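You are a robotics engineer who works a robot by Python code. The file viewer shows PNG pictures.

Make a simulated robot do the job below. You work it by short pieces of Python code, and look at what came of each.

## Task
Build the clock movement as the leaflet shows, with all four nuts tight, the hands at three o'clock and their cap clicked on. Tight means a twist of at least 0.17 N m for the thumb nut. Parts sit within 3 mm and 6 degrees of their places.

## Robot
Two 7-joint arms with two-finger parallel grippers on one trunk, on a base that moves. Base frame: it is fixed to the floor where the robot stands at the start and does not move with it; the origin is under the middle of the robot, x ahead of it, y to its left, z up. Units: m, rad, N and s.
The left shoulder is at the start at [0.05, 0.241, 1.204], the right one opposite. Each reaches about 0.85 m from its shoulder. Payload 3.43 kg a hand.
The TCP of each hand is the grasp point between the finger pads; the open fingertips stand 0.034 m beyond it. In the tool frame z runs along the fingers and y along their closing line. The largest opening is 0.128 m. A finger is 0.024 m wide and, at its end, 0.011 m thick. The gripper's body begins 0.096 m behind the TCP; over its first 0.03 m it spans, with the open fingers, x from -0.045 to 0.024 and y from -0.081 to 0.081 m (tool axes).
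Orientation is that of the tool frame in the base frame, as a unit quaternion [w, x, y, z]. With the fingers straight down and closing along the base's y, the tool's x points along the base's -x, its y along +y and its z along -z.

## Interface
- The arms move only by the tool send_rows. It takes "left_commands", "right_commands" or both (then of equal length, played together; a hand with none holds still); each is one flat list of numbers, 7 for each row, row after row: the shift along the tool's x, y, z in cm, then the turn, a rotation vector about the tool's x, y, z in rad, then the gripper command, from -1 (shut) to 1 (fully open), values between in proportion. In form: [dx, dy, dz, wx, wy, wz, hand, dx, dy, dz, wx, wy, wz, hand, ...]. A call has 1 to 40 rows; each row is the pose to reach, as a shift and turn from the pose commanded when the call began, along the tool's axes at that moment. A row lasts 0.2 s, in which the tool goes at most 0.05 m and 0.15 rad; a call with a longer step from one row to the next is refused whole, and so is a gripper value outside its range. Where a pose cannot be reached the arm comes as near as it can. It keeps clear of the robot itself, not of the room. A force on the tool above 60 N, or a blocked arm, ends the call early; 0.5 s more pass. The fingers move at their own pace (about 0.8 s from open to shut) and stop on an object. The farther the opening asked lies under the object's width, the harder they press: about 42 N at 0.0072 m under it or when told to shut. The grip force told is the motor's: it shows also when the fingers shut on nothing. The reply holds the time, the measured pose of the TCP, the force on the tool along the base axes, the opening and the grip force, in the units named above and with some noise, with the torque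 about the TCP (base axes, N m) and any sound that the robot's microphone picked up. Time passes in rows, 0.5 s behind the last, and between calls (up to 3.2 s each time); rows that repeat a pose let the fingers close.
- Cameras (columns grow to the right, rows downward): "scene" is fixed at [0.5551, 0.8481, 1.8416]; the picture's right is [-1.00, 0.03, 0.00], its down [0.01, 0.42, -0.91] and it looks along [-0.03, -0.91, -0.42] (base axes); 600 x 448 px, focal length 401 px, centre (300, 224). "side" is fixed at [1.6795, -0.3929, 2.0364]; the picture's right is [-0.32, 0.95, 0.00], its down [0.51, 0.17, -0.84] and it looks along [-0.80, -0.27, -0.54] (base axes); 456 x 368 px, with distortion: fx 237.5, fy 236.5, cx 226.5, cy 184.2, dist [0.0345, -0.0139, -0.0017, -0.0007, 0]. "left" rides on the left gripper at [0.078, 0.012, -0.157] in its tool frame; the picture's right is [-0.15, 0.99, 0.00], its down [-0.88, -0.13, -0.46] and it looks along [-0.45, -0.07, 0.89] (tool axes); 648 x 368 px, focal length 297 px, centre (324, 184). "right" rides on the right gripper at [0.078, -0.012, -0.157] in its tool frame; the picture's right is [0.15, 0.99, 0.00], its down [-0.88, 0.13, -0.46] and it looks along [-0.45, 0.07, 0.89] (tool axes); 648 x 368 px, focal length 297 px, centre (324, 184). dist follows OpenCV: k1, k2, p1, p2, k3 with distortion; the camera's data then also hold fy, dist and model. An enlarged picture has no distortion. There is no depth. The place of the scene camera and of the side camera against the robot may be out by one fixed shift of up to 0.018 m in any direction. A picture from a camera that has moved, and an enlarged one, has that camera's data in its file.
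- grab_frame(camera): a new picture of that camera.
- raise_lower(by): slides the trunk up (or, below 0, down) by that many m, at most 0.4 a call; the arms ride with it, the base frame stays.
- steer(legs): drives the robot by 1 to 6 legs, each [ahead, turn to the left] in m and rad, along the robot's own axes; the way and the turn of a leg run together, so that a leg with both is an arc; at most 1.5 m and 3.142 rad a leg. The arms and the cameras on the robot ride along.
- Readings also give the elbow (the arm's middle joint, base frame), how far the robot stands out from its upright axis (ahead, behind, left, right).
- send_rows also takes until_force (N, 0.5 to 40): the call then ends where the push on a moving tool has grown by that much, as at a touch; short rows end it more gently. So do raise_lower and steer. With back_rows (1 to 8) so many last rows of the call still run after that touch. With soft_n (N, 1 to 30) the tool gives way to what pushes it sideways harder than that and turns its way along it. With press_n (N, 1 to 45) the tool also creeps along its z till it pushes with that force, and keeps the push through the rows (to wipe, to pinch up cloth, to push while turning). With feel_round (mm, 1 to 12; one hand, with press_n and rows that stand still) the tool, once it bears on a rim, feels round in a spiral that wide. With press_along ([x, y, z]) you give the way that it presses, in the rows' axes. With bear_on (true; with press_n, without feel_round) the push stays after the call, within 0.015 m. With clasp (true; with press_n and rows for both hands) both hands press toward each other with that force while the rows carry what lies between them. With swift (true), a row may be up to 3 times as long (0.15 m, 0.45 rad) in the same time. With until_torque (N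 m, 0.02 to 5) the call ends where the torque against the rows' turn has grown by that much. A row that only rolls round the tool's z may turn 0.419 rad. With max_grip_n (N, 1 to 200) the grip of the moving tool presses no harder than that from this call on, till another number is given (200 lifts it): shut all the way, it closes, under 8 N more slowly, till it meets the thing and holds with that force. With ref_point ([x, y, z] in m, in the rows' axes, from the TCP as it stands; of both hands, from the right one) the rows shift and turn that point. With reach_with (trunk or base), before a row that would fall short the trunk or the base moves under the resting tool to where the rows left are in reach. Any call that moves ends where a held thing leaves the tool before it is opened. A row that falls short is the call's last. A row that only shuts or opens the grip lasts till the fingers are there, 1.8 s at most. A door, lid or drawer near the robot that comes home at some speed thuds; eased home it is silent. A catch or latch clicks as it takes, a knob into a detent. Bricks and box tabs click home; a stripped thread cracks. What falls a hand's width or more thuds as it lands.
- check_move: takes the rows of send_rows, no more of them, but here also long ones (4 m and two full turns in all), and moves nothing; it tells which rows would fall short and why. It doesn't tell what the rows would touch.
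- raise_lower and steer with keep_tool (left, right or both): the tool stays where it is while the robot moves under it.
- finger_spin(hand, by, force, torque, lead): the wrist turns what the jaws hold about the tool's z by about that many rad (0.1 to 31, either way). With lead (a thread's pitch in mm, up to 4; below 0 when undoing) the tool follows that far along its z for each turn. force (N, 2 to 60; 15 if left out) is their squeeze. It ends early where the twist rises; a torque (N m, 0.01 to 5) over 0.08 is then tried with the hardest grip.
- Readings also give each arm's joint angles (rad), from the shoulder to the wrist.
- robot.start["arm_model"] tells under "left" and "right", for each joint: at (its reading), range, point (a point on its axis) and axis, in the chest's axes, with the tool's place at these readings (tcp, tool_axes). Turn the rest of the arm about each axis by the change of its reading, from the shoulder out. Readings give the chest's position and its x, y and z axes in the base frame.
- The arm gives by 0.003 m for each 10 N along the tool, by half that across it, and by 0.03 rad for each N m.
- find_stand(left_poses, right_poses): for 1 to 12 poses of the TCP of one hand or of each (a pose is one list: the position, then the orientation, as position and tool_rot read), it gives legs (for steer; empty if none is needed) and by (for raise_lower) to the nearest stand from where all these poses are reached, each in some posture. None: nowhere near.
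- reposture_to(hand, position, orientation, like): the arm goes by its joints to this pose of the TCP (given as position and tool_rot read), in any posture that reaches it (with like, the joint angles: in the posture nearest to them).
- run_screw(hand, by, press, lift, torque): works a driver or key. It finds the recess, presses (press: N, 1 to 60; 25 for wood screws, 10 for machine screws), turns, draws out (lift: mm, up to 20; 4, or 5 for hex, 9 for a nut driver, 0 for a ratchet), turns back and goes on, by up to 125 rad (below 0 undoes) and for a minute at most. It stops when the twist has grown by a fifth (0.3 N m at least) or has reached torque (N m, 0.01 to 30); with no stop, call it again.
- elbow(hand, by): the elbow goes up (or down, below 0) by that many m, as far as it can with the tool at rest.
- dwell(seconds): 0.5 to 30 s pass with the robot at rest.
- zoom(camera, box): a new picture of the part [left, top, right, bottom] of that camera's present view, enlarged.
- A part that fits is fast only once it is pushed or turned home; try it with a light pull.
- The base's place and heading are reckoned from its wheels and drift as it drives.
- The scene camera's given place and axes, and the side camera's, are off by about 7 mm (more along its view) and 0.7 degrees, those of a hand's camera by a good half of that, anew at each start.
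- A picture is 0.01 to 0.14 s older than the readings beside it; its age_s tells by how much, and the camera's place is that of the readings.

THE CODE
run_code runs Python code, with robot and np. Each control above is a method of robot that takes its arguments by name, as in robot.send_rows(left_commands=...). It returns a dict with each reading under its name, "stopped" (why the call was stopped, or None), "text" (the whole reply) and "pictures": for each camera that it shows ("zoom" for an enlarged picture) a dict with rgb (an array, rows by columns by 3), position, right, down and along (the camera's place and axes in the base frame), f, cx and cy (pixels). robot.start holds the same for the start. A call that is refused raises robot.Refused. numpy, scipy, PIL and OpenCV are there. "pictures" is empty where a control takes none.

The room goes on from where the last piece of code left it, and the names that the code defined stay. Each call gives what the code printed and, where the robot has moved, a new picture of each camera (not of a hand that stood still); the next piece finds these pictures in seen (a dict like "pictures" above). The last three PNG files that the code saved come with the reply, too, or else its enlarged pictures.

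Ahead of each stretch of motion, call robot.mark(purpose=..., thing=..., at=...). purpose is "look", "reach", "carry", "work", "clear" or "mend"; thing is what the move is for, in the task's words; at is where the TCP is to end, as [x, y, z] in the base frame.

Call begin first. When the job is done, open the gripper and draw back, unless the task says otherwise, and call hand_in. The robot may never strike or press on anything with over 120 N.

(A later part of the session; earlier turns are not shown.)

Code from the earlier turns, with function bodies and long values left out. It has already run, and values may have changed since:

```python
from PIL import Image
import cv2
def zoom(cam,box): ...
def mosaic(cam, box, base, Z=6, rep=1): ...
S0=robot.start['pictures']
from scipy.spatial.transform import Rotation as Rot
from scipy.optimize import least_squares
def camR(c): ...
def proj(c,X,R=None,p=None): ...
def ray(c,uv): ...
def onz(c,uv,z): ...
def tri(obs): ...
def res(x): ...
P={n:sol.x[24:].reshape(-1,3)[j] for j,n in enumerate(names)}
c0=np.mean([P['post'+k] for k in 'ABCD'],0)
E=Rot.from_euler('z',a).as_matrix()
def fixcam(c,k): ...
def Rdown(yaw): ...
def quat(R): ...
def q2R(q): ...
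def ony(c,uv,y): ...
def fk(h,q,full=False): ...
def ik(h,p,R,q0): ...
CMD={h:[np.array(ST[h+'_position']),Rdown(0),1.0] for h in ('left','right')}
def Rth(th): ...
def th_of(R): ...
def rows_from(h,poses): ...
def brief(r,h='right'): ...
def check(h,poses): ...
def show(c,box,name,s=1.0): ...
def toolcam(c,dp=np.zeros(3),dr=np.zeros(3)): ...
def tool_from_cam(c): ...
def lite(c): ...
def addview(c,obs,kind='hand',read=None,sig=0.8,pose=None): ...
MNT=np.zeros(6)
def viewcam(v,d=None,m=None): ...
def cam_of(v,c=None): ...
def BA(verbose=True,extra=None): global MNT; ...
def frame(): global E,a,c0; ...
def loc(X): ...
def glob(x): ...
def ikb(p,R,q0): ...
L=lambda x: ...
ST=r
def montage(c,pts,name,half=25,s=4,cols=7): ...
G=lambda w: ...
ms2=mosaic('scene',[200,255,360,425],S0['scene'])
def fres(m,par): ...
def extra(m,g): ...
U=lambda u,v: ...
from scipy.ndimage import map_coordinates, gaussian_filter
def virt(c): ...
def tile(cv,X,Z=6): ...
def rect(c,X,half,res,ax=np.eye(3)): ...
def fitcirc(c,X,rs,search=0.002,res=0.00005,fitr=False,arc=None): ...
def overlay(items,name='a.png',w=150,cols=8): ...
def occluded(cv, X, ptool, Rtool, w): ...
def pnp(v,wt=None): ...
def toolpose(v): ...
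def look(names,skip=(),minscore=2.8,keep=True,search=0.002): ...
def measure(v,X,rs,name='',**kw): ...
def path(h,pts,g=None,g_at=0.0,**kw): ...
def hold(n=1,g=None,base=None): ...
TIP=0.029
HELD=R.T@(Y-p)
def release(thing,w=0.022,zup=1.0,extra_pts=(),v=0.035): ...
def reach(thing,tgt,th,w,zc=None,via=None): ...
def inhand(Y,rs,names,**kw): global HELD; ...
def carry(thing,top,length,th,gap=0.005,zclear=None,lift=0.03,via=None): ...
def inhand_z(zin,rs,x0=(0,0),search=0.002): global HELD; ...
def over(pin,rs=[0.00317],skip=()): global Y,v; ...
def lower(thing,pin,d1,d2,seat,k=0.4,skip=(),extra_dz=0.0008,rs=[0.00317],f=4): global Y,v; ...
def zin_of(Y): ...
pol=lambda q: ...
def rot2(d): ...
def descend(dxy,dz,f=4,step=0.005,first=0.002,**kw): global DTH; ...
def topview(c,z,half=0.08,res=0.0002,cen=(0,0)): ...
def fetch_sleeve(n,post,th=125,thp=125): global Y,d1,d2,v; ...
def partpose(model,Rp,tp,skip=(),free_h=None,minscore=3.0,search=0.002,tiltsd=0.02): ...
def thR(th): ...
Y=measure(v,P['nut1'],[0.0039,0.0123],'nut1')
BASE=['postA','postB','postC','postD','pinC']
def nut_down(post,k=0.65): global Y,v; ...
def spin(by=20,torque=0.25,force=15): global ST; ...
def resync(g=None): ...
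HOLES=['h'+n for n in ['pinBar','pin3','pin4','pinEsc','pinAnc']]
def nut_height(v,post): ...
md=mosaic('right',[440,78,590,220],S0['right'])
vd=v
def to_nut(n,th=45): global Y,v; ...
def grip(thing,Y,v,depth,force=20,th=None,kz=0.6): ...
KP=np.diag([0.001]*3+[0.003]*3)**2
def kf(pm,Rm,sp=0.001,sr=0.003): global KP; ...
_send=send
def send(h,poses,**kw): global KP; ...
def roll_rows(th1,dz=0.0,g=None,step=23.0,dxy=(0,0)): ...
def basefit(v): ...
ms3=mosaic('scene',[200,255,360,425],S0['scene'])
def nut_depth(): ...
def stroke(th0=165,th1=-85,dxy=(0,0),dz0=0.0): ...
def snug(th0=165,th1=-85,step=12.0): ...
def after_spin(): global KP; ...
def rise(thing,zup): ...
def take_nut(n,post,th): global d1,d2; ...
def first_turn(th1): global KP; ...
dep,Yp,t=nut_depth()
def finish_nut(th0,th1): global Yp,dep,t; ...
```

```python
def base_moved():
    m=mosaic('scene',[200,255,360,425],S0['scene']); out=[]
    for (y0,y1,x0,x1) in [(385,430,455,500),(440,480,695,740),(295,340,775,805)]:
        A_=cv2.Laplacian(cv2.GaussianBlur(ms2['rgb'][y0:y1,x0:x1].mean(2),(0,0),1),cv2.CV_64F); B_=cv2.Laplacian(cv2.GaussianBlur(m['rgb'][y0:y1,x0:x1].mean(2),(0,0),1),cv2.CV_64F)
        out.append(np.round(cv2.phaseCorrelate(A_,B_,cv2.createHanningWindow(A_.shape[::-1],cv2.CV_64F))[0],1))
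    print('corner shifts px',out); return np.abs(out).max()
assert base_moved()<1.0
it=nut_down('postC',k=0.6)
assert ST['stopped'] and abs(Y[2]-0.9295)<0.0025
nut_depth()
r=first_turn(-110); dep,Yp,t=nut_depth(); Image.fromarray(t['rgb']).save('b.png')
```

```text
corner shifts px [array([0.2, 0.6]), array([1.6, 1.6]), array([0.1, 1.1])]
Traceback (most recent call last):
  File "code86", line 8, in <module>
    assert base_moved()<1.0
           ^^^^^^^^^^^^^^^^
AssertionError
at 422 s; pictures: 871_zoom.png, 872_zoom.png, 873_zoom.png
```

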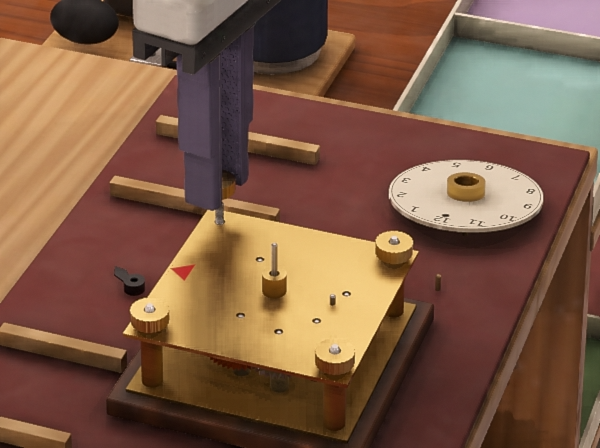

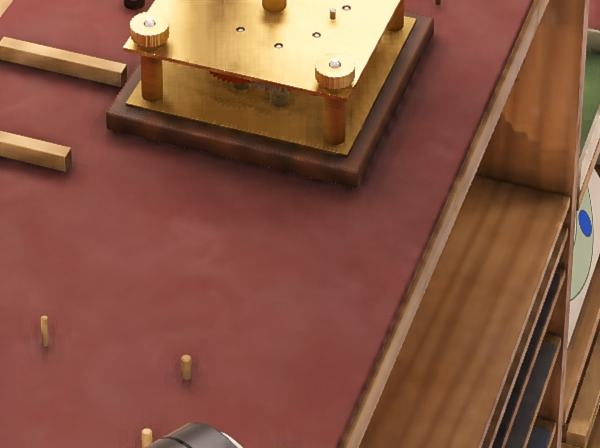

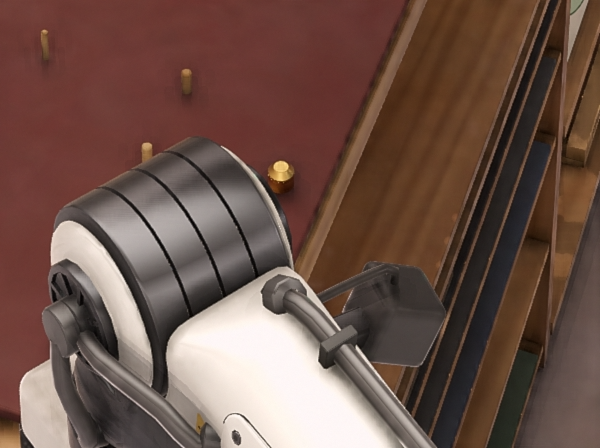

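```python
v=look(BASE+HOLES,skip=['postC'],keep=False,minscore=2.4,search=0.003); x=basefit(v)
def base_now(x,X): return (X-c0)@Rot.from_euler('z',x[8]).as_matrix().T+c0+[x[6],x[7],0]
v['d']=x[:6]; p,R=toolpose(v); Y=p+R@HELD; print('to post',(base_now(x,P['postC'])-Y)*1e3)
m=mosaic('scene',[200,255,360,425],S0['scene'])
def ed(im): 
    g_=cv2.GaussianBlur(im.mean(2),(0,0),0.8); e=np.hypot(cv2.Sobel(g_,cv2.CV_64F,1,0),cv2.Sobel(g_,cv2.CV_64F,0,1)); return np.clip(e*4,0,255)
sl=(slice(230,500),slice(440,830))
Image.fromarray(np.dstack([ed(ms3['rgb'][sl]),ed(m['rgb'][sl]),ed(m['rgb'][sl])]).astype(np.uint8)).resize((1170,810),Image.LANCZOS).save('b.png')
```

```text
pnp [ 0.5 -0.5 -0.3  1.   1.2  1.6] {'postD': (-2.2, -0.2), 'pinC': (-1.4, 1.9), 'hpinBar': (3.1, 1.5), 'hpin3': (1.9, -0.9), 'hpin4': (0.2, -0.7)}
bias mm [1.09 0.27 0.48] rot [ 0.0023 -0.0013  0.0037]
base shift mm [-0.46  0.56] turn deg -0.12 res 1.1
to post [ -1.5207  -0.3054 -18.3315]
at 422 s; pictures: b.png
```

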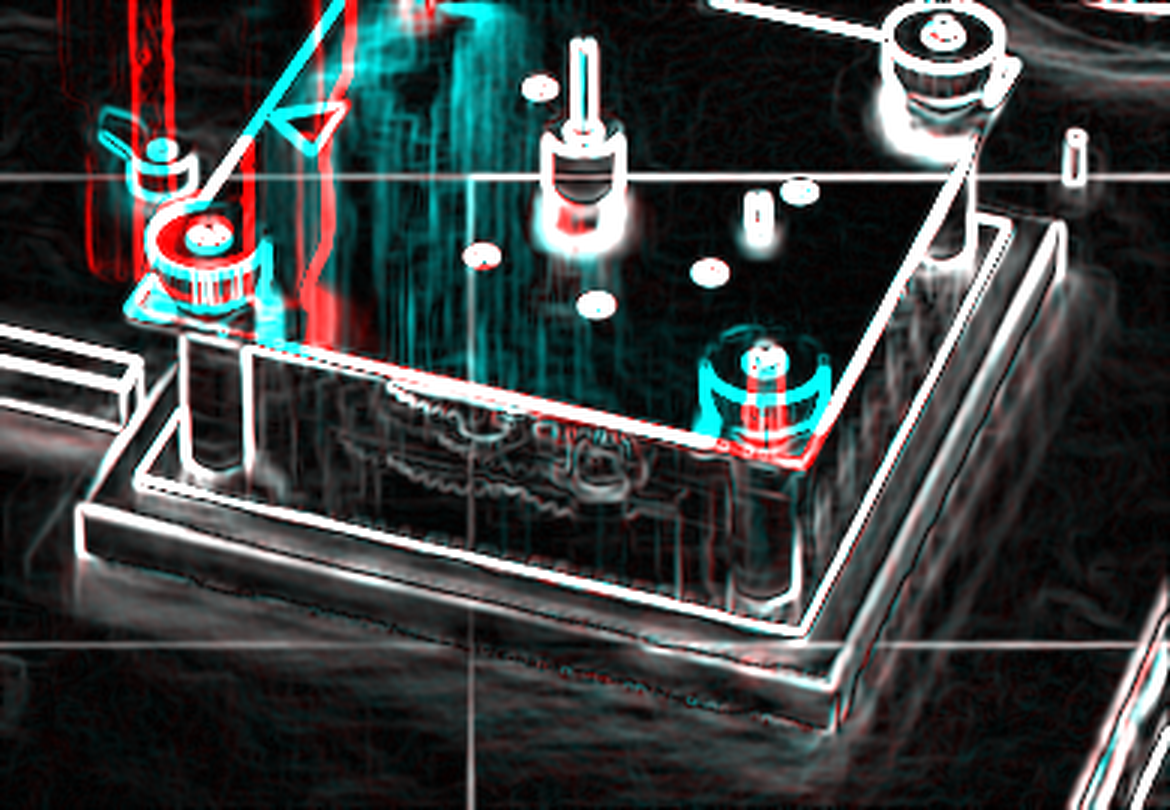

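```python
d1=np.array([-0.0012,-0.0003,0])
it=nut_down('postC',k=0.6)
assert ST['stopped'] and abs(Y[2]-0.9295)<0.0025
nut_depth()
r=first_turn(-110); dep,Yp,t=nut_depth(); Image.fromarray(t['rgb']).save('b.png')
assert dep>0.0007
dxy=(CMD['right'][1]@np.r_[Yp[:2],0])[:2]
for k in range(2):
    r=stroke(170,-110,dxy=dxy); dxy=(0,0); dep,Yp,t=nut_depth(); assert not r['stopped']
left=(0.00325-dep)*360000; print('degrees left',left)
r=snug(170,max(170-left-15,-112)); dep,Yp,t=nut_depth()
assert dep>0.0029
r=spin(by=2.0,force=40,torque=0.25); dep,Yp,t=nut_depth(); Image.fromarray(t['rgb']).save('b.png')
```

```text
t 424.3 pos [0.5528, -0.5288, 0.9485] err mm [ 1.8 -0.6  3.4] rerr [ 0.001 -0.002  0.002] th 170.2 F [0.3, -0.2, 0.6] T [-0.06, 0.04, 0.03] open 0.0242 gf 11.2 stop stopped in row 8 (right hand): the force on the tool changed by as much as was asked; the commanded pose now lies on the row's line, as far along as the tool got
clock: 424.3
left_position: [0.5691, 0.294, 1.0002]
left_tool_rot: [0.0, -0.301, 0.954, 0.0]
left_force: [-0.5, -0.8, 0.6]
left_ft_torque: [0.02, -0.01, -0.03]
left_opening: 0.1278
left_grasp_force: 0.1
left_joint angles: [2.042, 1.642, -1.894, 2.396, 1.658, -1.693, 1.566]
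left_elbow: [0.3814, 0.5253, 1.1949]
right_position: [0.5528, -0.5288, 0.9485]
right_tool_rot: [0.001, 0.269, 0.963, 0.001]
ri
held [ 0.27   -0.0635 19.9312] 2.7 [3.9219]
pnp [-0.9 -0.2 -0.5 -0.4  0.2  1.9] {'postD': (0.1, -0.4), 'pinC': (-0.2, 0.1)}
bias mm [ 0.59 -0.02 -0.21] rot [-0.0001 -0.0016  0.0033]
over seat mm 2.85 off pin [ 0.07 -0.17]
nut under post tip mm 0.32 post in tool [ 0.36 -0.08 19.45] 4.4 2.4
t 427.5 pos [0.5511, -0.5278, 0.9469] err mm [ 0.2  0.1 -1.6] rerr [-0.002 -0.    -0.001] th -110.1 F [-2.4, -2.0, 0.6] T [-0.03, 0.01, 0.02] open 0.0242 gf 11.4 stop None
["right joints allow a turn about the tool's z of: [0.524, -5.411]"] [1.031, 1.351, -1.012, 1.754, -1.679, 1.621, 2.475]
nut under post tip mm 1.02 post in tool [ 0.56 -0.12 17.85] 5.0 2.8
t 435.2 pos [0.5521, -0.5285, 0.9456] err mm [ 1.5 -0.1 -0.2] rerr [-0.004 -0.001 -0.004] th -110.2 F [-2.4, 0.0, 0.4] T [0.0, 0.04, 0.01] open 0.0227 gf 7.1 stop None
nut under post tip mm 1.85 post in tool [ 0.29 -0.09 16.55] 4.7 2.5
t 442.7 pos [0.5508, -0.5269, 0.9447] err mm [ 0.2  1.5 -0.4] rerr [-0.002 -0.    -0.006] th -110.4 F [-1.3, -1.7, 0.6] T [-0.05, -0.02, 0.04] open 0.0227 gf 6.8 stop None
nut under post tip mm 2.54 post in tool [ 0.44 -0.16 15.65] 4.7 2.1
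degrees left 256.63638167423454
t 452.6 pos [0.5514, -0.5266, 0.9441] err mm [ 0.8  1.8 -0.2] rerr [-0.002 -0.005  0.073] th -97.4 F [0.3, -0.4, -0.5] T [0.0, -0.01, 0.01] open 0.0227 gf 6.9 stop stopped in row 38 (right hand): the torque grew by the amount asked; the commanded pose is now the measured one
['stopped in row 38 (right hand): the torque grew by the amount asked; the commanded pose is now the measured one']
nut under post tip mm 3.29 post in tool [ 1.19 -0.16 15.05] 5.0 2.4
{'stopped': 'the twist at the wrist rose to the torque asked for', 'clock': 469.1, 'fingers rolled': 0.367, 'strokes': 2}

t 469.1 pos [0.5512, -0.5267, 0.9441] err mm [ 0.6  1.7 -0.2] rerr [-0.006  0.002  0.65 ] th -60.2 F [0.3, 0.7, 0.4] T [-0.03, 0.02, 0.02] open 0.0352 gf 0.1 stop the twist at the wrist rose to the torque asked for
[1.011, 1.349, -0.993, 1.759, -1.686, 1.621, 1.606]
nut under post tip mm 3.25 post in tool [ 0.9  -0.1  15.05] 4.2 2.3
at 469 s; pictures: scene, right, side, b.png
```

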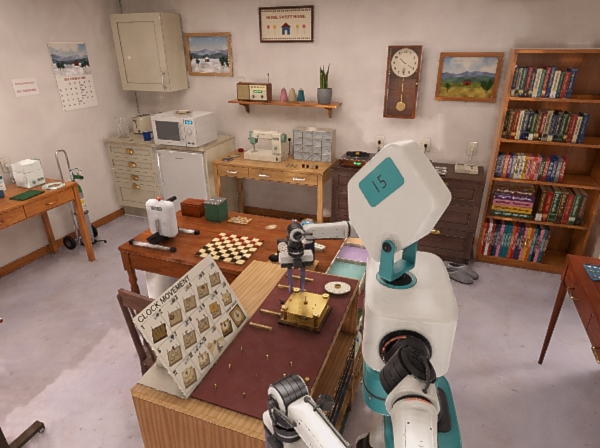

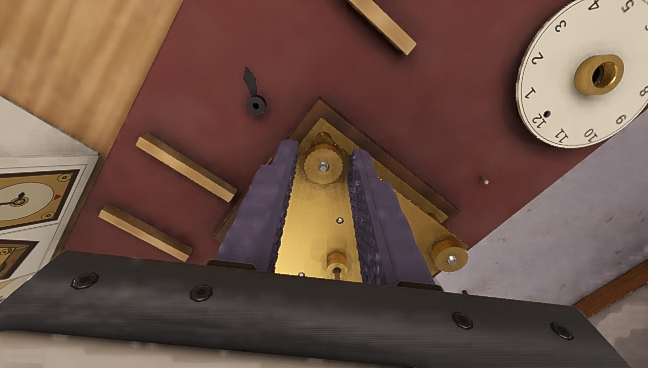

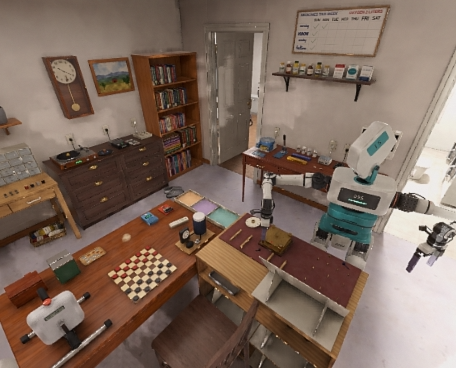

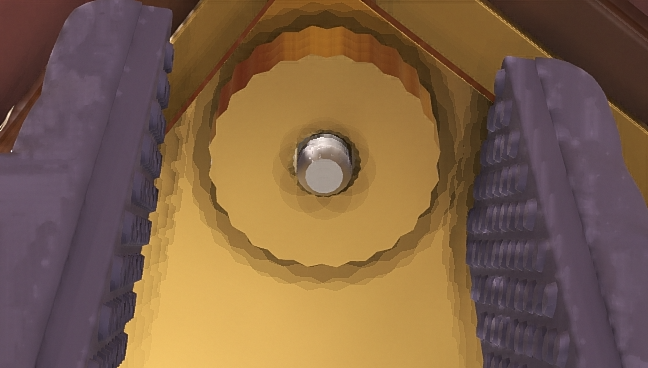

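```python
after_spin()
def knurl():
    """angle of the nut's ridges against the plate's edge pattern: returned in the bench frame, modulo 15 deg"""
    vv=look(BASE,keep=False,minscore=2.4); cv=cam_of(vv); X=np.r_[P['postC'][:2],0.92555]; t=tile(cv,X); Yn,s,_=fitcirc(t,X,[0.0039,0.01233])
    an=np.linspace(0,2*np.pi,720,endpoint=False); rr=np.linspace(0.0121,0.0124,4)
    uv=proj(t,Yn+np.stack([rr[:,None]*np.cos(an),rr[:,None]*np.sin(an),0*rr[:,None]*an],-1)); val=map_coordinates(t['rgb'].mean(2),[uv[...,1],uv[...,0]],order=1).mean(0)
    d=cv['position']-Yn; wgt=np.clip(np.cos(an-np.arctan2(d[1],d[0]))-0.55,0,1); val=val-gaussian_filter(val,20,mode='wrap')
    sp=[abs((val*wgt*np.exp(1j*k*an)).sum()) for k in range(16,34)]; k=16+int(np.argmax(sp))
    ph=np.degrees(np.angle((val*wgt*np.exp(1j*24*an)).sum()))/24; print('ridges',k,'angle',round(ph,2)); return ph
k0=knurl()
robot.mark(purpose='work',thing='thumb nut (step 10), check of its tightness',at=L(CMD['right'][0]))
r=_send('right',hold(1,-1),max_grip_n=40)
for k in range(10):
    if r['right_ft_torque'][2]>0.225: break
    p0,R0,g0=CMD['right']; r=_send('right',[(p0,R0@Rot.from_euler('z',0.006).as_matrix(),-1)])
k1=knurl()
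```

```text
pnp [ 0.2 -0.2 -0.1 -0.  -0.   0. ] {'postC': (-0.0, -0.1)}
bias mm [ 0.2  -0.15  0.01] rot [-0.0022 -0.0003  0.0002]
ridges 24 angle -7.04
t 469.9 pos [0.5512, -0.5267, 0.9441] err mm [0.3 0.1 0.2] rerr [-0.002 -0.    -0.   ] th -60.2 F [-0.8, 0.0, 1.1] T [0.02, -0.03, 0.04] open 0.0222 gf 42.1 stop None
t 470.3 pos [0.5512, -0.5267, 0.9441] err mm [0.3 0.1 0.2] rerr [-0.002 -0.003  0.006] th -60.2 F [0.2, -0.1, -0.4] T [-0.02, 0.04, 0.17] open 0.0222 gf 42.2 stop None
t 470.7 pos [0.5512, -0.5267, 0.9441] err mm [0.3 0.1 0.2] rerr [-0.002 -0.003  0.009] th -60.4 F [-0.8, -0.2, 0.7] T [0.01, 0.02, 0.18] open 0.0222 gf 41.3 stop None
t 471.1 pos [0.5512, -0.5267, 0.9441] err mm [0.3 0.1 0.2] rerr [-0.    -0.001  0.01 ] th -60.6 F [-0.5, 0.0, -0.1] T [0.02, 0.02, 0.21] open 0.0222 gf 42.3 stop None
t 471.6 pos [0.5512, -0.5267, 0.9441] err mm [0.3 0.1 0.2] rerr [0.001 0.    0.005] th -61.2 F [0.0, -0.8, -0.6] T [0.03, 0.0, 0.26] open 0.0222 gf 42.2 stop None
pnp [-0.1 -0.2 -0.5 -0.6 -1.5  2.4] {'postA': (9.4, -1.5), 'postC': (-0.1, 0.6)}
bias mm [ 0.12 -0.02 -0.41] rot [-0.0009 -0.0019  0.008 ]
ridges 24 angle 7.26
at 472 s; pictures: scene, right, side, 921_zoom.png, 922_zoom.png, 923_zoom.png
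```

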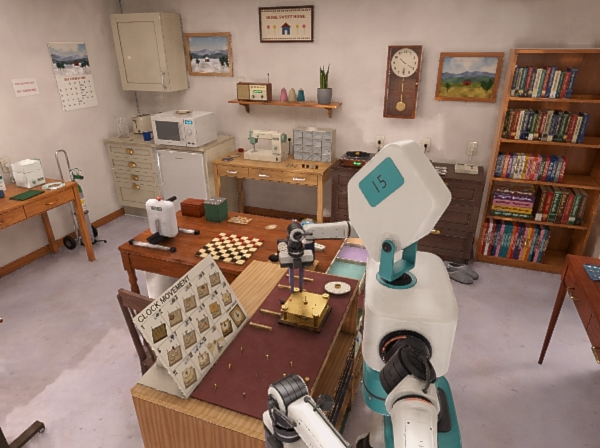

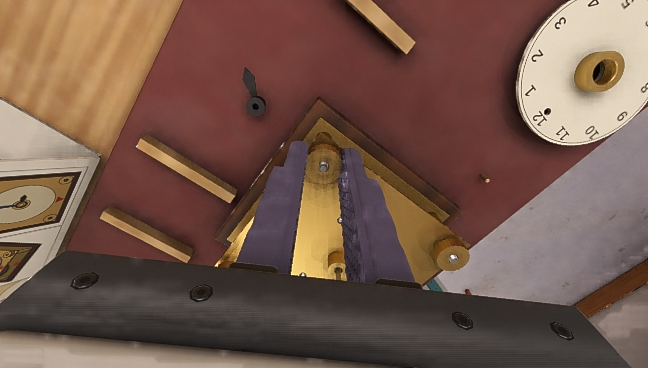

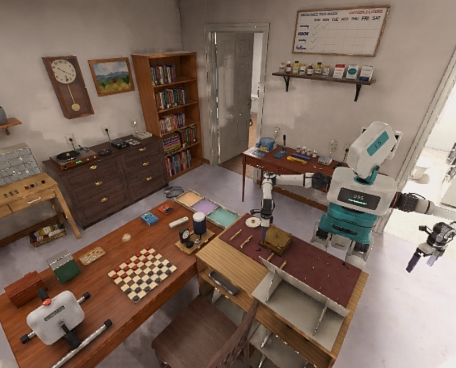

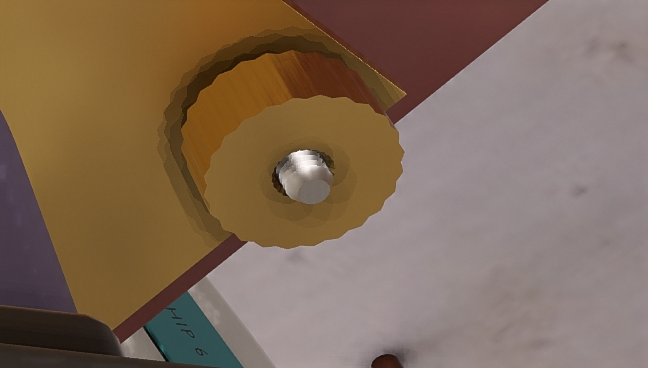

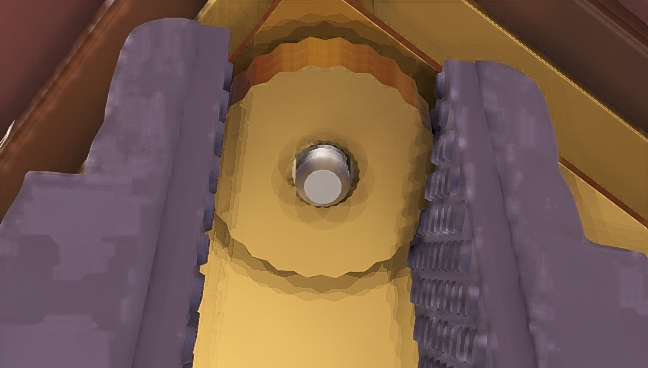

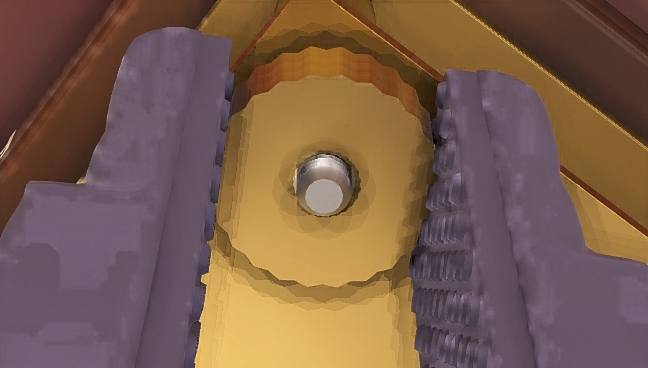

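```python
v=look(BASE+HOLES,keep=False,minscore=2.2,search=0.003); x=basefit(v); overlay(v['items'])
m4=mosaic('scene',[200,255,360,425],S0['scene'])
Image.fromarray(np.dstack([ed(m['rgb'][sl]),ed(m4['rgb'][sl]),ed(m4['rgb'][sl])]).astype(np.uint8)).resize((1170,810),Image.LANCZOS).save('b.png')
```

```text
pnp [-0.1 -0.2 -0.5 -0.6 -1.5  2.4] {'postA': (9.4, -1.5), 'postC': (-0.1, 0.6)}
bias mm [ 0.12 -0.02 -0.41] rot [-0.0009 -0.0019  0.008 ]
base shift mm [0.84 0.79] turn deg -0.61 res 0.1
at 472 s; pictures: a.png, b.png
```

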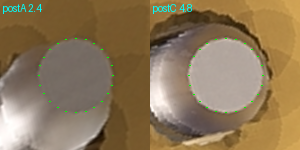

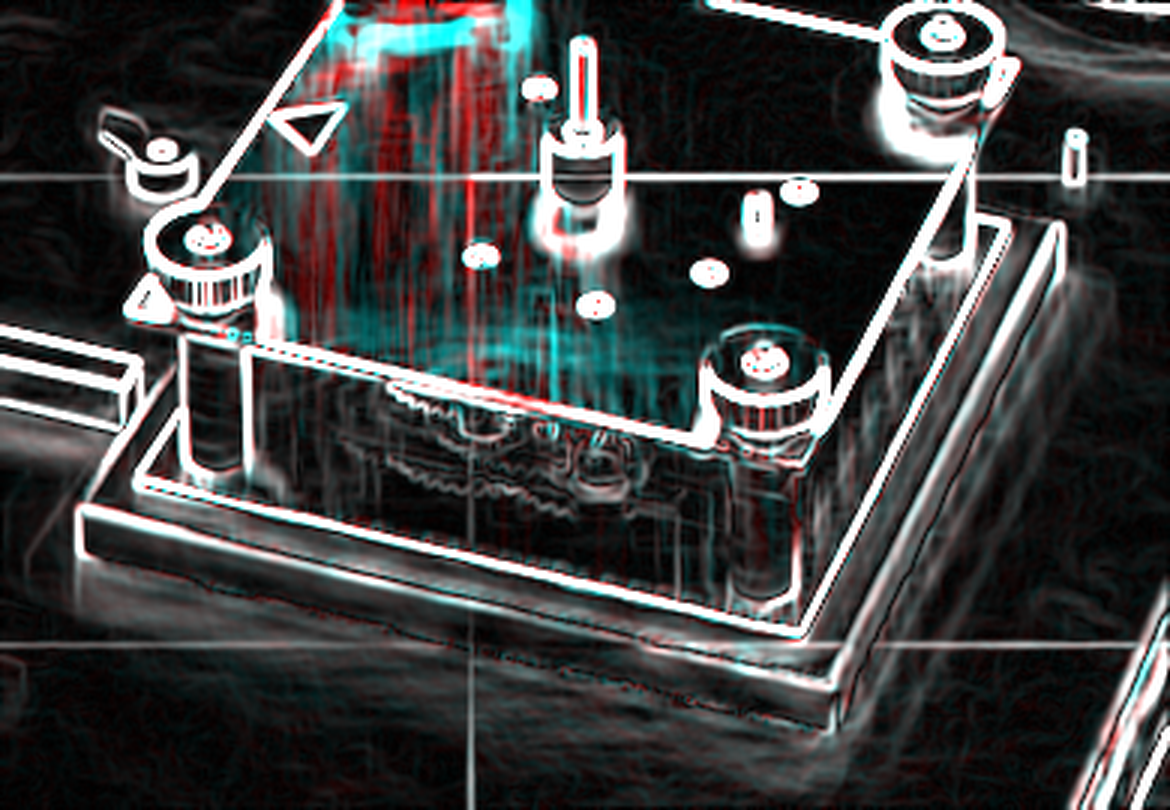

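```python
CMD['right'][1]=CMD['right'][1]
release('thumb nut (step 10)',w=0.038,zup=0.985)
v=look(BASE+HOLES,keep=False,minscore=2.4)
zh=tile(cam_of(v),P['hour']); vh=v
Yh=measure(v,P['hour'],[0.007],'hour',fitr=True); overlay(v['items'])
Image.fromarray(zh['rgb']).resize((1296,736),Image.LANCZOS).save('b.png')
reach('dial (step 11)',P['dial']+[0.001,0,TIP+0.022],61.3,0.040)
v=look([])
for n,rs in [('dial',[0.013]),('dial',[0.0092]),('dialhole',[0.0028])]: measure(v,P[n],rs,n,fitr=True,search=0.003)
overlay(v['items'],w=220)
```

```text
t 473.0 pos [0.551, -0.528, 0.9864] err mm [ 0.1 -1.2  1.4] rerr [-0.002  0.    -0.002] th -61.7 F [0.2, -0.9, 0.2] T [-0.03, 0.01, -0.03] open 0.0383 gf 0.1 stop None
pnp [-0.6 -0.9 -0.5  0.3 -0.5  1.6] {'postA': (-0.4, -3.2), 'postC': (0.4, -1.6), 'hpinBar': (-0.3, 0.6), 'hpin3': (1.5, 0.7)}
bias mm [-0.87 -0.85  1.65] rot [-0.0007 -0.0013 -0.    ]
hour moved mm [-0.03 -0.11  0.  ] score 3.0 r [7.49] in tool mm [ 14.57 -59.26 125.8 ]
t 478.1 pos [0.372, -0.6332, 0.927] err mm [ 0.9 -0.5  0.3] rerr [ 0.002  0.001 -0.003] th 61.1 F [-0.4, 0.4, -0.2] T [0.01, -0.01, 0.01] open 0.0401 gf 0.1 stop None
pnp [0. 0. 0. 0. 0. 0.] {}
bias mm [ 0.32 -0.42  0.19] rot [ 0.0021  0.0001 -0.0032]
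dial moved mm [ 0.9  -2.37  0.  ] score 2.7 r [13.99] in tool mm [-1.74  1.17 51.2 ]
dial moved mm [ 1.5  -1.83  0.  ] score 4.4 r [8.63] in tool mm [-0.93  1.14 51.2 ]
dialhole moved mm [ 0.26 -1.47  0.  ] score 6.6 r [2.88] in tool mm [ 35.71 -15.23  58.1 ]
at 478 s; pictures: scene, right, side, b.png, a.png
```

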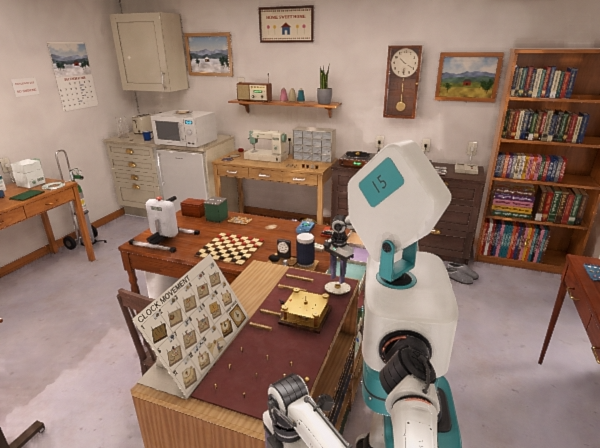

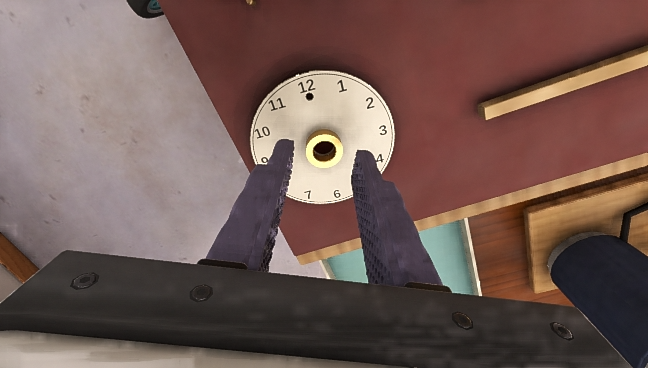

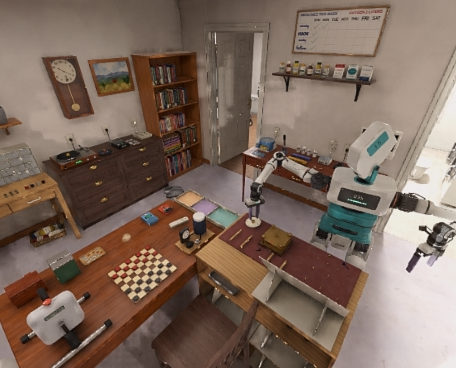

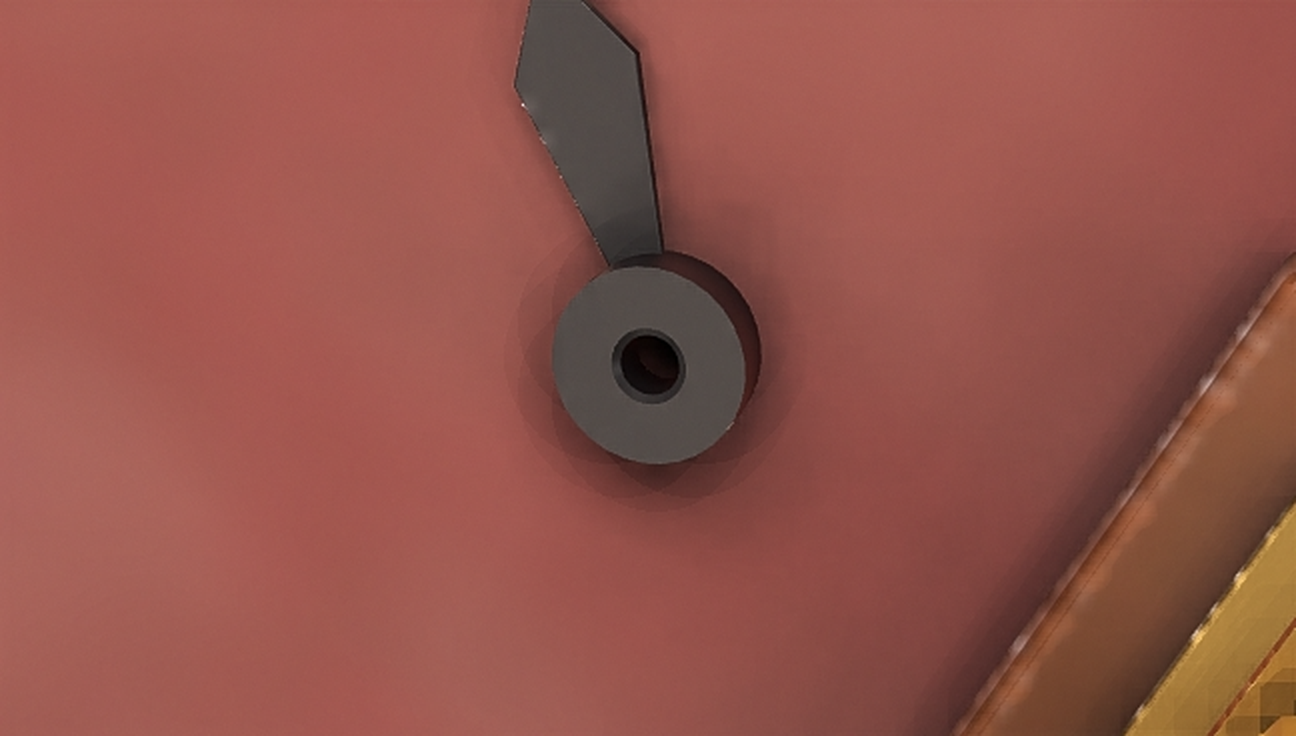

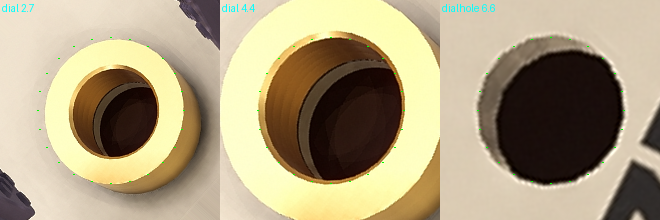

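```python
md2=mosaic('right',[240,62,410,212],S0['right']); cA=cam_of(vd,md); cB=cam_of(v,md2); it=[]
def two(X,rs,res=0.00005,search=0.003,n=2):
    X=np.array(X,float)
    for k in range(n):
        Ya,sa,ra=fitcirc(cA,X,rs,search=search,res=res,fitr=(k==0)); Yb,sb,rb=fitcirc(cB,X,rs,search=search,res=res,fitr=(k==0))
        X=tri([(cA,proj(cA,Ya)),(cB,proj(cB,Yb))]); rs=list(rb); search=0.001
    it.extend([('A',cA,Ya,ra),('B',cB,Yb,rb)]); print(X,loc(X),ra*1e3,rb*1e3,round(sa,1),round(sb,1)); return X,rb
Xc,rc_=two([0.3705,-0.634,0.879],[0.0128],res=0.0001)
Xf,rf_=two([0.3705,-0.634,0.869],[0.052],res=0.0002,search=0.004)
Xh,rh_=two(P['dialhole']+[0.0005,-0.001,0],[0.0028])
overlay(it,w=200)
```

```text
[ 0.3704 -0.6358  0.8728] [-0.0671 -0.2283  0.8728] [14.1334] [13.759] 1.9 3.3
[ 0.3725 -0.6294  0.8664] [-0.0675 -0.2216  0.8664] [51.1333] [52.0062] 3.9 3.6
[ 0.3887 -0.5986  0.8658] [-0.0636 -0.1871  0.8658] [2.8346] [2.9252] 5.9 6.6
at 478 s; pictures: a.png
```

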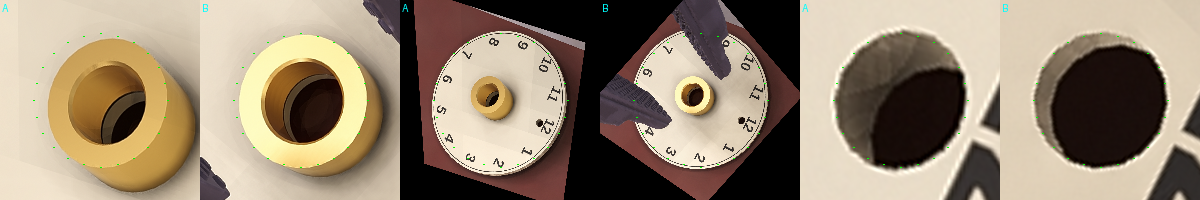

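```python
it=[]
def two(X,rs,res,search):
    X=np.array(X,float)
    for k in range(2):
        Ya,sa,ra=fitcirc(cA,X,rs,search=search,res=res); Yb,sb,rb=fitcirc(cB,X,rs,search=search,res=res)
        X=tri([(cA,proj(cA,Ya)),(cB,proj(cB,Yb))]); rs=list(rb); search=0.001
    it.extend([('A',cA,Ya,ra),('B',cB,Yb,rb)]); print(X,loc(X),ra*1e3,rb*1e3,round(sa,1),round(sb,1)); return X,rb
Xc,rc_=two([0.3700,-0.634,0.876],[0.0128,0.0092],0.0001,0.003)
Xf,rf_=two([Xc[0],Xc[1],0.866],[0.055],0.0002,0.002)
overlay(it,w=300)
print(np.linalg.norm((Xh-Xf)[:2]),np.degrees(np.arctan2(*(loc(Xh)-loc(Xf))[[1,0]])))
```

```text
[ 0.3703 -0.6358  0.8708] [-0.0672 -0.2284  0.8708] [12.9207  8.4152] [13.5305  8.7766] 2.6 4.1
[ 0.3716 -0.6342  0.868 ] [-0.0667 -0.2264  0.868 ] [55.2373] [54.597] 3.4 3.4
0.039449918436154544 85.5753242839236
at 478 s; pictures: a.png
```

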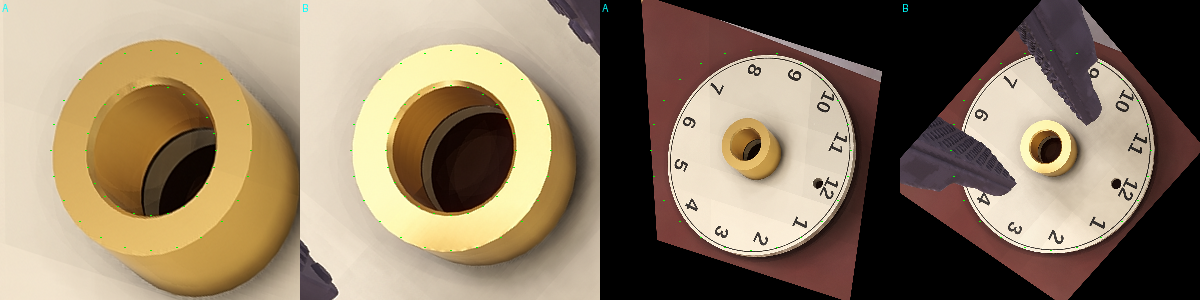

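```python
def ring_pts(c,seed):
    im=c['rgb'].astype(np.float32); g_=cv2.GaussianBlur(im.mean(2),(0,0),0.7)
    bg=cv2.morphologyEx(g_,cv2.MORPH_CLOSE,np.ones((9,9))); m_=((g_>0.8*bg)&(im[...,2]>0.62*im[...,0])&(g_>120)&(im[...,1]>0.85*im[...,0])&(im[...,0]>im[...,2])).astype(np.uint8)
    n,lab=cv2.connectedComponents(m_,connectivity=4); u,w=proj(c,seed).round().astype(int); k=np.bincount(lab[w-15:w+15,u-15:u+15].ravel())[1:].argmax()+1
    cs,_=cv2.findContours((lab==k).astype(np.uint8),cv2.RETR_EXTERNAL,cv2.CHAIN_APPROX_NONE); return max(cs,key=len)[::6,0,:].astype(float)
def nrm(t): return Rot.from_rotvec([t[0],t[1],0]).as_matrix()[:,2]
def backp(c,uv,C,n):
    d=np.c_[(uv[:,0]+0.5-c['cx'])/c['f'],(uv[:,1]+0.5-c['cy'])/c['f'],np.ones(len(uv))]@camR(c).T
    return c['position']+d*(((C-c['position'])@n)/(d@n))[:,None]
seed=Xf+(Xh-Xf)*0.6
pa=ring_pts(cA,seed); pb=ring_pts(cB,seed)
def f(x):
    n=nrm(x[3:5]); return np.concatenate([np.linalg.norm(backp(c,q,x[:3],n)-x[:3],axis=1)-x[5] for c,q in [(cA,pa),(cB,pb)]])*1e3
x=np.r_[Xf,0,0,0.051]
for fs in (1.5,0.5,0.15): x=least_squares(f,x,loss='cauchy',f_scale=fs,x_scale=[1e-3]*3+[0.02]*2+[1e-3]).x
e=f(x); print(x,'tilt deg',np.degrees(np.hypot(*x[3:5])),'normal local',nrm(x[3:5])@E,'inliers',(abs(e[:len(pa)])<0.2).mean(),(abs(e[len(pa):])<0.2).mean())
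DC,DN,DR=x[:3],nrm(x[3:5]),x[5]
ax=Rot.from_rotvec([x[3],x[4],0]).as_matrix()
ims=[np.clip(rect(c,DC,0.06,0.0002,ax[:,[1,0,2]])[0],0,255).astype(np.uint8) for c in (cA,cB)]
Image.fromarray(np.hstack(ims)).save('a.png')
Image.fromarray(zoom('scene',[315,270,365,307])['rgb']).save('b.png')
```

```text
[ 0.3701 -0.6344  0.8608  0.1327 -0.0133  0.0543] tilt deg 7.64298817760784 normal local [ 0.0359 -0.1281  0.9911] inliers 0.7787610619469026 0.5545286506469501
at 478 s; pictures: a.png, b.png
```

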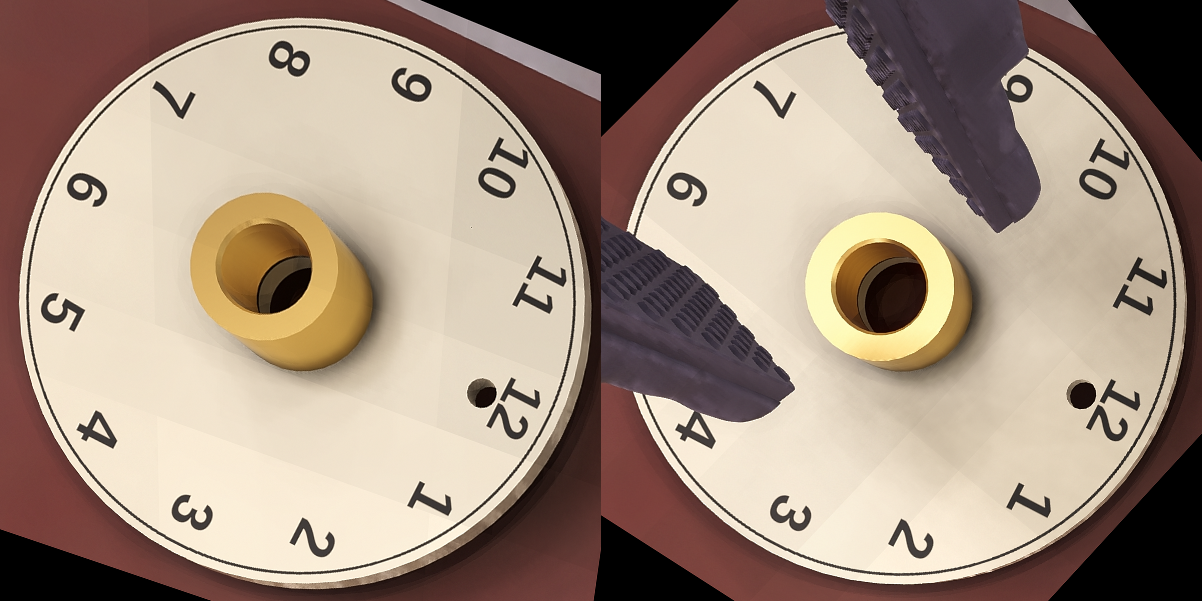

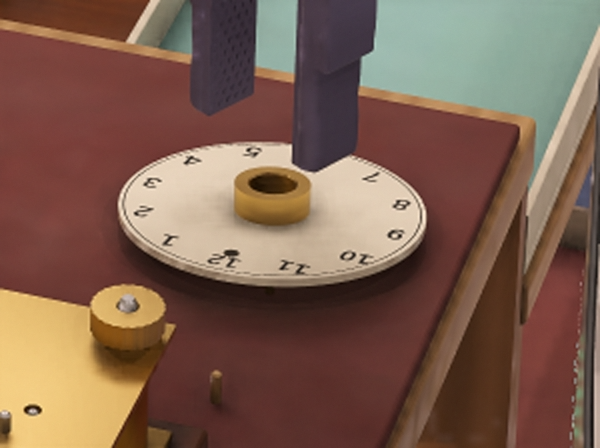

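```python
def inframe(c,Rf,of):
    c=dict(c); R=Rf.T@camR(c); c.update(position=Rf.T@(c['position']-of),right=R[:,0],down=R[:,1],along=R[:,2]); return c
cBd=inframe(cB,ax,DC); cAd=inframe(cA,ax,DC)
h0=ax.T@(Xh-DC); h0[2]=0
Hh,s,rr=fitcirc(cBd,h0,[0.0029]); print('hole',Hh,np.linalg.norm(Hh),rr,s)
Rd=ax@Rot.from_euler('z',np.arctan2(Hh[1],Hh[0])).as_matrix(); RH=np.linalg.norm(Hh)
cBd=inframe(cB,Rd,DC); cAd=inframe(cA,Rd,DC); it=[]
for c in (cAd,cBd):
    Yc,s,rr=fitcirc(c,[0,0,0.010],[0.014,0.0092],res=0.0001); print(Yc*1e3,rr*1e3,s); it.append(('c',c,Yc,rr))
overlay(it,w=220)
print('12 points to',np.degrees(np.arctan2(*(Rd[:,0]@E)[[1,0]])))
```

```text
hole [0.0188 0.036  0.    ] 0.04055994184219365 [0.003] 6.787799639617626
[ 0.0645  0.1647 10.    ] [14.1165  9.2335] 4.4380729662978124
[-0.0585 -0.0841 10.    ] [14.1675  9.2722] 5.510480105155572
12 points to 83.64173913442228
at 478 s; pictures: a.png
```

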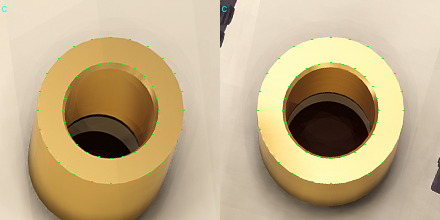

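```python
Rg=Rd@Rot.from_euler('z',np.radians(-22.5)).as_matrix()@np.diag([1.,-1,-1])
p,R=toolpose(v); bias=p-CMD['right'][0]
tgt=DC+DN*0.0318-bias*0.7
robot.mark(purpose='reach',thing='dial (step 11)',at=L(tgt))
ps=path('right',[tgt+DN*0.014,tgt],R1=Rg,v=0.008,w=0.06,blend=0.008,rot_span=(0,0.55))
r=send('right',ps,until_force=4)
assert not r['stopped']
def dialpose(Rp,tp):
    g=robot.grab_frame(camera='right')['pictures']['right']; mm=mosaic('right',[222,50,426,240],S0['right'])
    cv=toolcam(mm,MNT[:3],MNT[3:]); q=ring_pts(cv,tp+Rp@[0.028,0,0]); ci=inframe(cv,Rp,tp)
    Hh,s,rr=fitcirc(ci,[RH,0,0],[0.003],search=0.003); uh=proj(ci,Hh)
    Yc,s2,rr=fitcirc(ci,[0,0,0.0101],[0.01415,0.00925],res=0.0001,search=0.003); uc=proj(ci,Yc)
    def f(x):
        R=Rot.from_rotvec(x[3:]).as_matrix()@Rp; C=tp+x[:3]
        return np.r_[(np.linalg.norm(backp(cv,q,C,R[:,2])-C,axis=1)-DR)*1e3,(proj(cv,C+R@[RH,0,0])-uh)*0.15,(proj(cv,C+R@[0,0,0.0101])-uc)*0.1]
    x=np.zeros(6)
    for fs in (1.0,0.4,0.15): x=least_squares(f,x,loss='cauchy',f_scale=fs,x_scale=[1e-3]*3+[0.02]*3).x
    e=f(x); R=Rot.from_rotvec(x[3:]).as_matrix()@Rp
    print('dial in tool mm',((tp+x[:3])*1e3).round(2),'normal',R[:,2].round(4),'yaw',np.degrees(np.arctan2(R[1,0],R[0,0])).round(2),'inl',(abs(e[:-4])<0.2).mean().round(2),e[-4:].round(2),round(s,1),round(s2,1))
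    return R,tp+x[:3],cv
Rp,tp,cv=dialpose(Rg.T@Rd,np.array([0,0,0.0315]))
Image.fromarray(cv['rgb']).resize((612,570),Image.LANCZOS).save('a.png')
```

```text
t 479.9 pos [0.3699, -0.6388, 0.8915] err mm [ 0.4 -0.5 -0.7] rerr [-0.005  0.002  0.005] th 61.3 F [-0.2, 0.2, 0.0] T [0.0, 0.02, -0.01] open 0.0401 gf 0.1 stop None
dial in tool mm [ 0.54 -0.53 32.44] normal [-0.0039  0.0017 -1.    ] yaw -22.52 inl 0.55 [-0.01 -0.05  0.    0.  ] 6.3 5.8
at 480 s; pictures: scene, right, side, a.png
```

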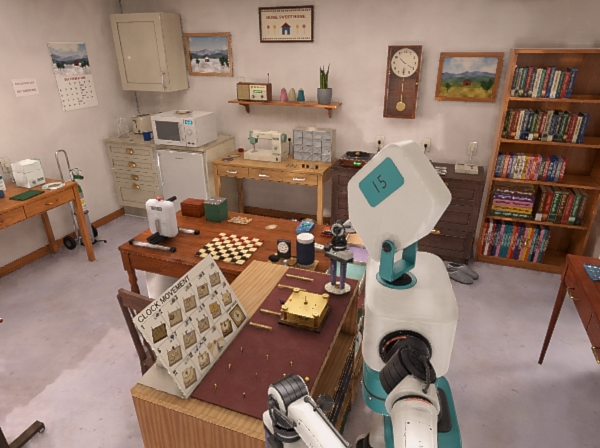

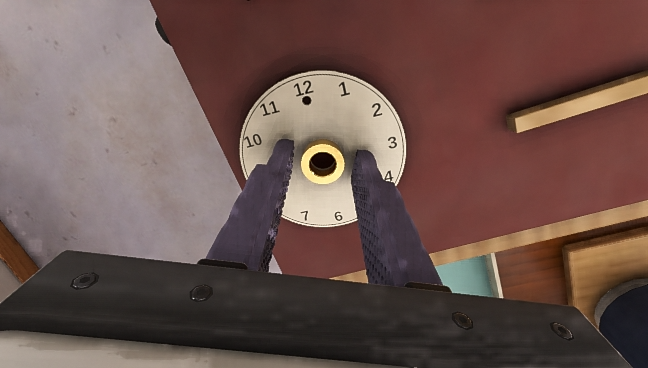

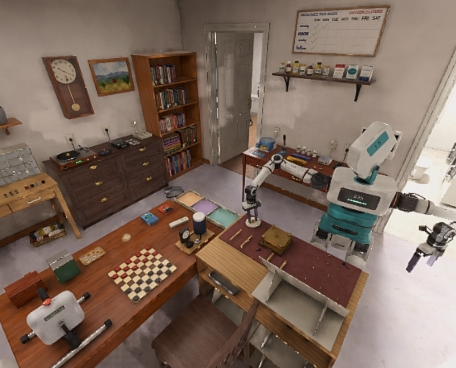

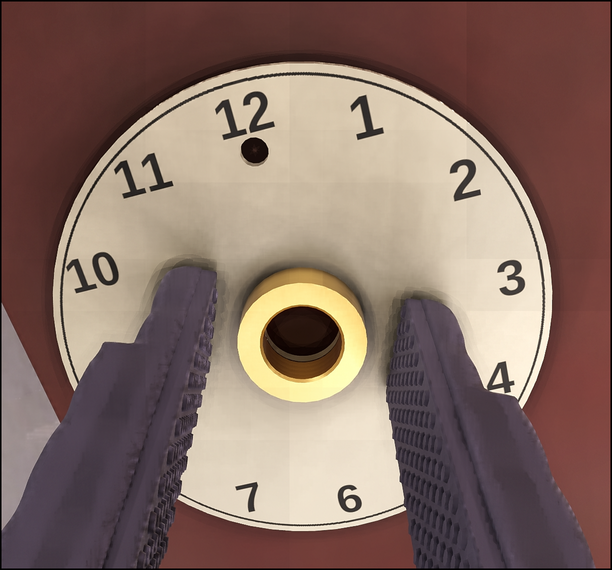

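```python
p0,R0,g0=CMD['right']; tgt=p0+R0@np.array([0.0003,-0.0004,0.0007])
robot.mark(purpose='reach',thing='dial (step 11)',at=L(tgt))
send('right',[(tgt,R0,g0),(tgt,R0,-1)],max_grip_n=25)
assert 0.022<ST['right_opening']<0.03
Rp,tp,cv=dialpose(Rp,tp)
RD=E@np.diag([-1.,-1,1])
R1=RD@Rp.T; print(th_of(R1),R1[:,2])
p0=CMD['right'][0]; dst=np.r_[P['pinC'][:2],P['pinC'][2]+0.005+0.003]-R1@tp; zc=dst[2]+0.008
robot.mark(purpose='carry',thing='dial (step 11)',at=L(dst))
ps=path('right',[p0+DN*0.006],v=0.005,nmin=1); save=CMD['right']; CMD['right']=list(ps[-1])
ps+=path('right',[np.r_[p0[:2],zc],np.r_[dst[:2],zc],dst],R1=R1,th=th_of(R1),v=0.04,w=0.14,blend=0.03,rot_span=(0.06,0.9)); CMD['right']=save
worst=1
for p_,R_,_ in ps:
    c=p_+R_@tp; Rw=R_@Rp
    for n,rad in [('postA',0.02),('postB',0.02),('postC',0.02),('postD',0.02),('pinC',0.003)]:
        q=Rw.T@(P[n]-c); worst=min(worst,max(np.hypot(q[0],q[1])-0.057-rad,-q[2]-0.003))
print(len(ps),worst,check('right',ps)); assert worst>0.004
send('right',ps)
Rp,tp,cv=dialpose(Rp,tp)
v=look(BASE+HOLES,skip=['pinC']+HOLES,keep=False,minscore=2.4); p,R=toolpose(v)
print('dial centre to pin',(P['pinC']-p-R@tp)*1e3,'12 at',np.degrees(np.arctan2(*((R@Rp[:,0])@E)[[1,0]])),'normal',R@Rp[:,2])
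Image.fromarray(cv['rgb']).resize((612,570),Image.LANCZOS).save('a.png')
Image.fromarray(zoom('scene',[270,262,350,322])['rgb']).save('b.png')
```

```text
t 481.3 pos [0.37, -0.6387, 0.8913] err mm [ 0.4 -0.7 -0.2] rerr [-0.001 -0.001  0.003] th 61.3 F [-1.2, -1.2, 2.9] T [0.0, 0.01, 0.01] open 0.0266 gf 24.5 stop None
dial in tool mm [ 0.17  0.03 31.16] normal [ 0.0019 -0.0007 -1.    ] yaw -21.18 inl 0.62 [-0.01 -0.06 -0.    0.  ] 6.2 5.1
158.82134394792038 [-0.0018  0.0007 -1.    ]
22 0.005000000000000009 every row is in reach
t 486.0 pos [0.5171, -0.447, 0.9896] err mm [0.8 0.8 0.5] rerr [ 0.003 -0.003 -0.   ] th 158.8 F [0.9, -0.7, -1.7] T [0.01, -0.01, 0.02] open 0.0263 gf 24.1 stop None
dial in tool mm [ 0.08  0.03 31.19] normal [ 0.0019 -0.0004 -1.    ] yaw -20.0 inl 0.61 [-0.01 -0.05 -0.02  0.02] 6.1 2.7
pnp [ 0.  -1.3  0.6 -1.   0.2  1.9] {'postA': (-0.4, 0.3), 'postB': (-0.1, -0.1), 'postD': (0.2, 0.1)}
bias mm [ 0.14 -0.67  0.97] rot [ 0.0007 -0.0029  0.0024]
dial centre to pin [-0.4268  0.5811 -9.0567] 12 at 178.95176293249057 normal [-0.0033 -0.0009  1.    ]
at 486 s; pictures: scene, right, side, a.png, b.png
```

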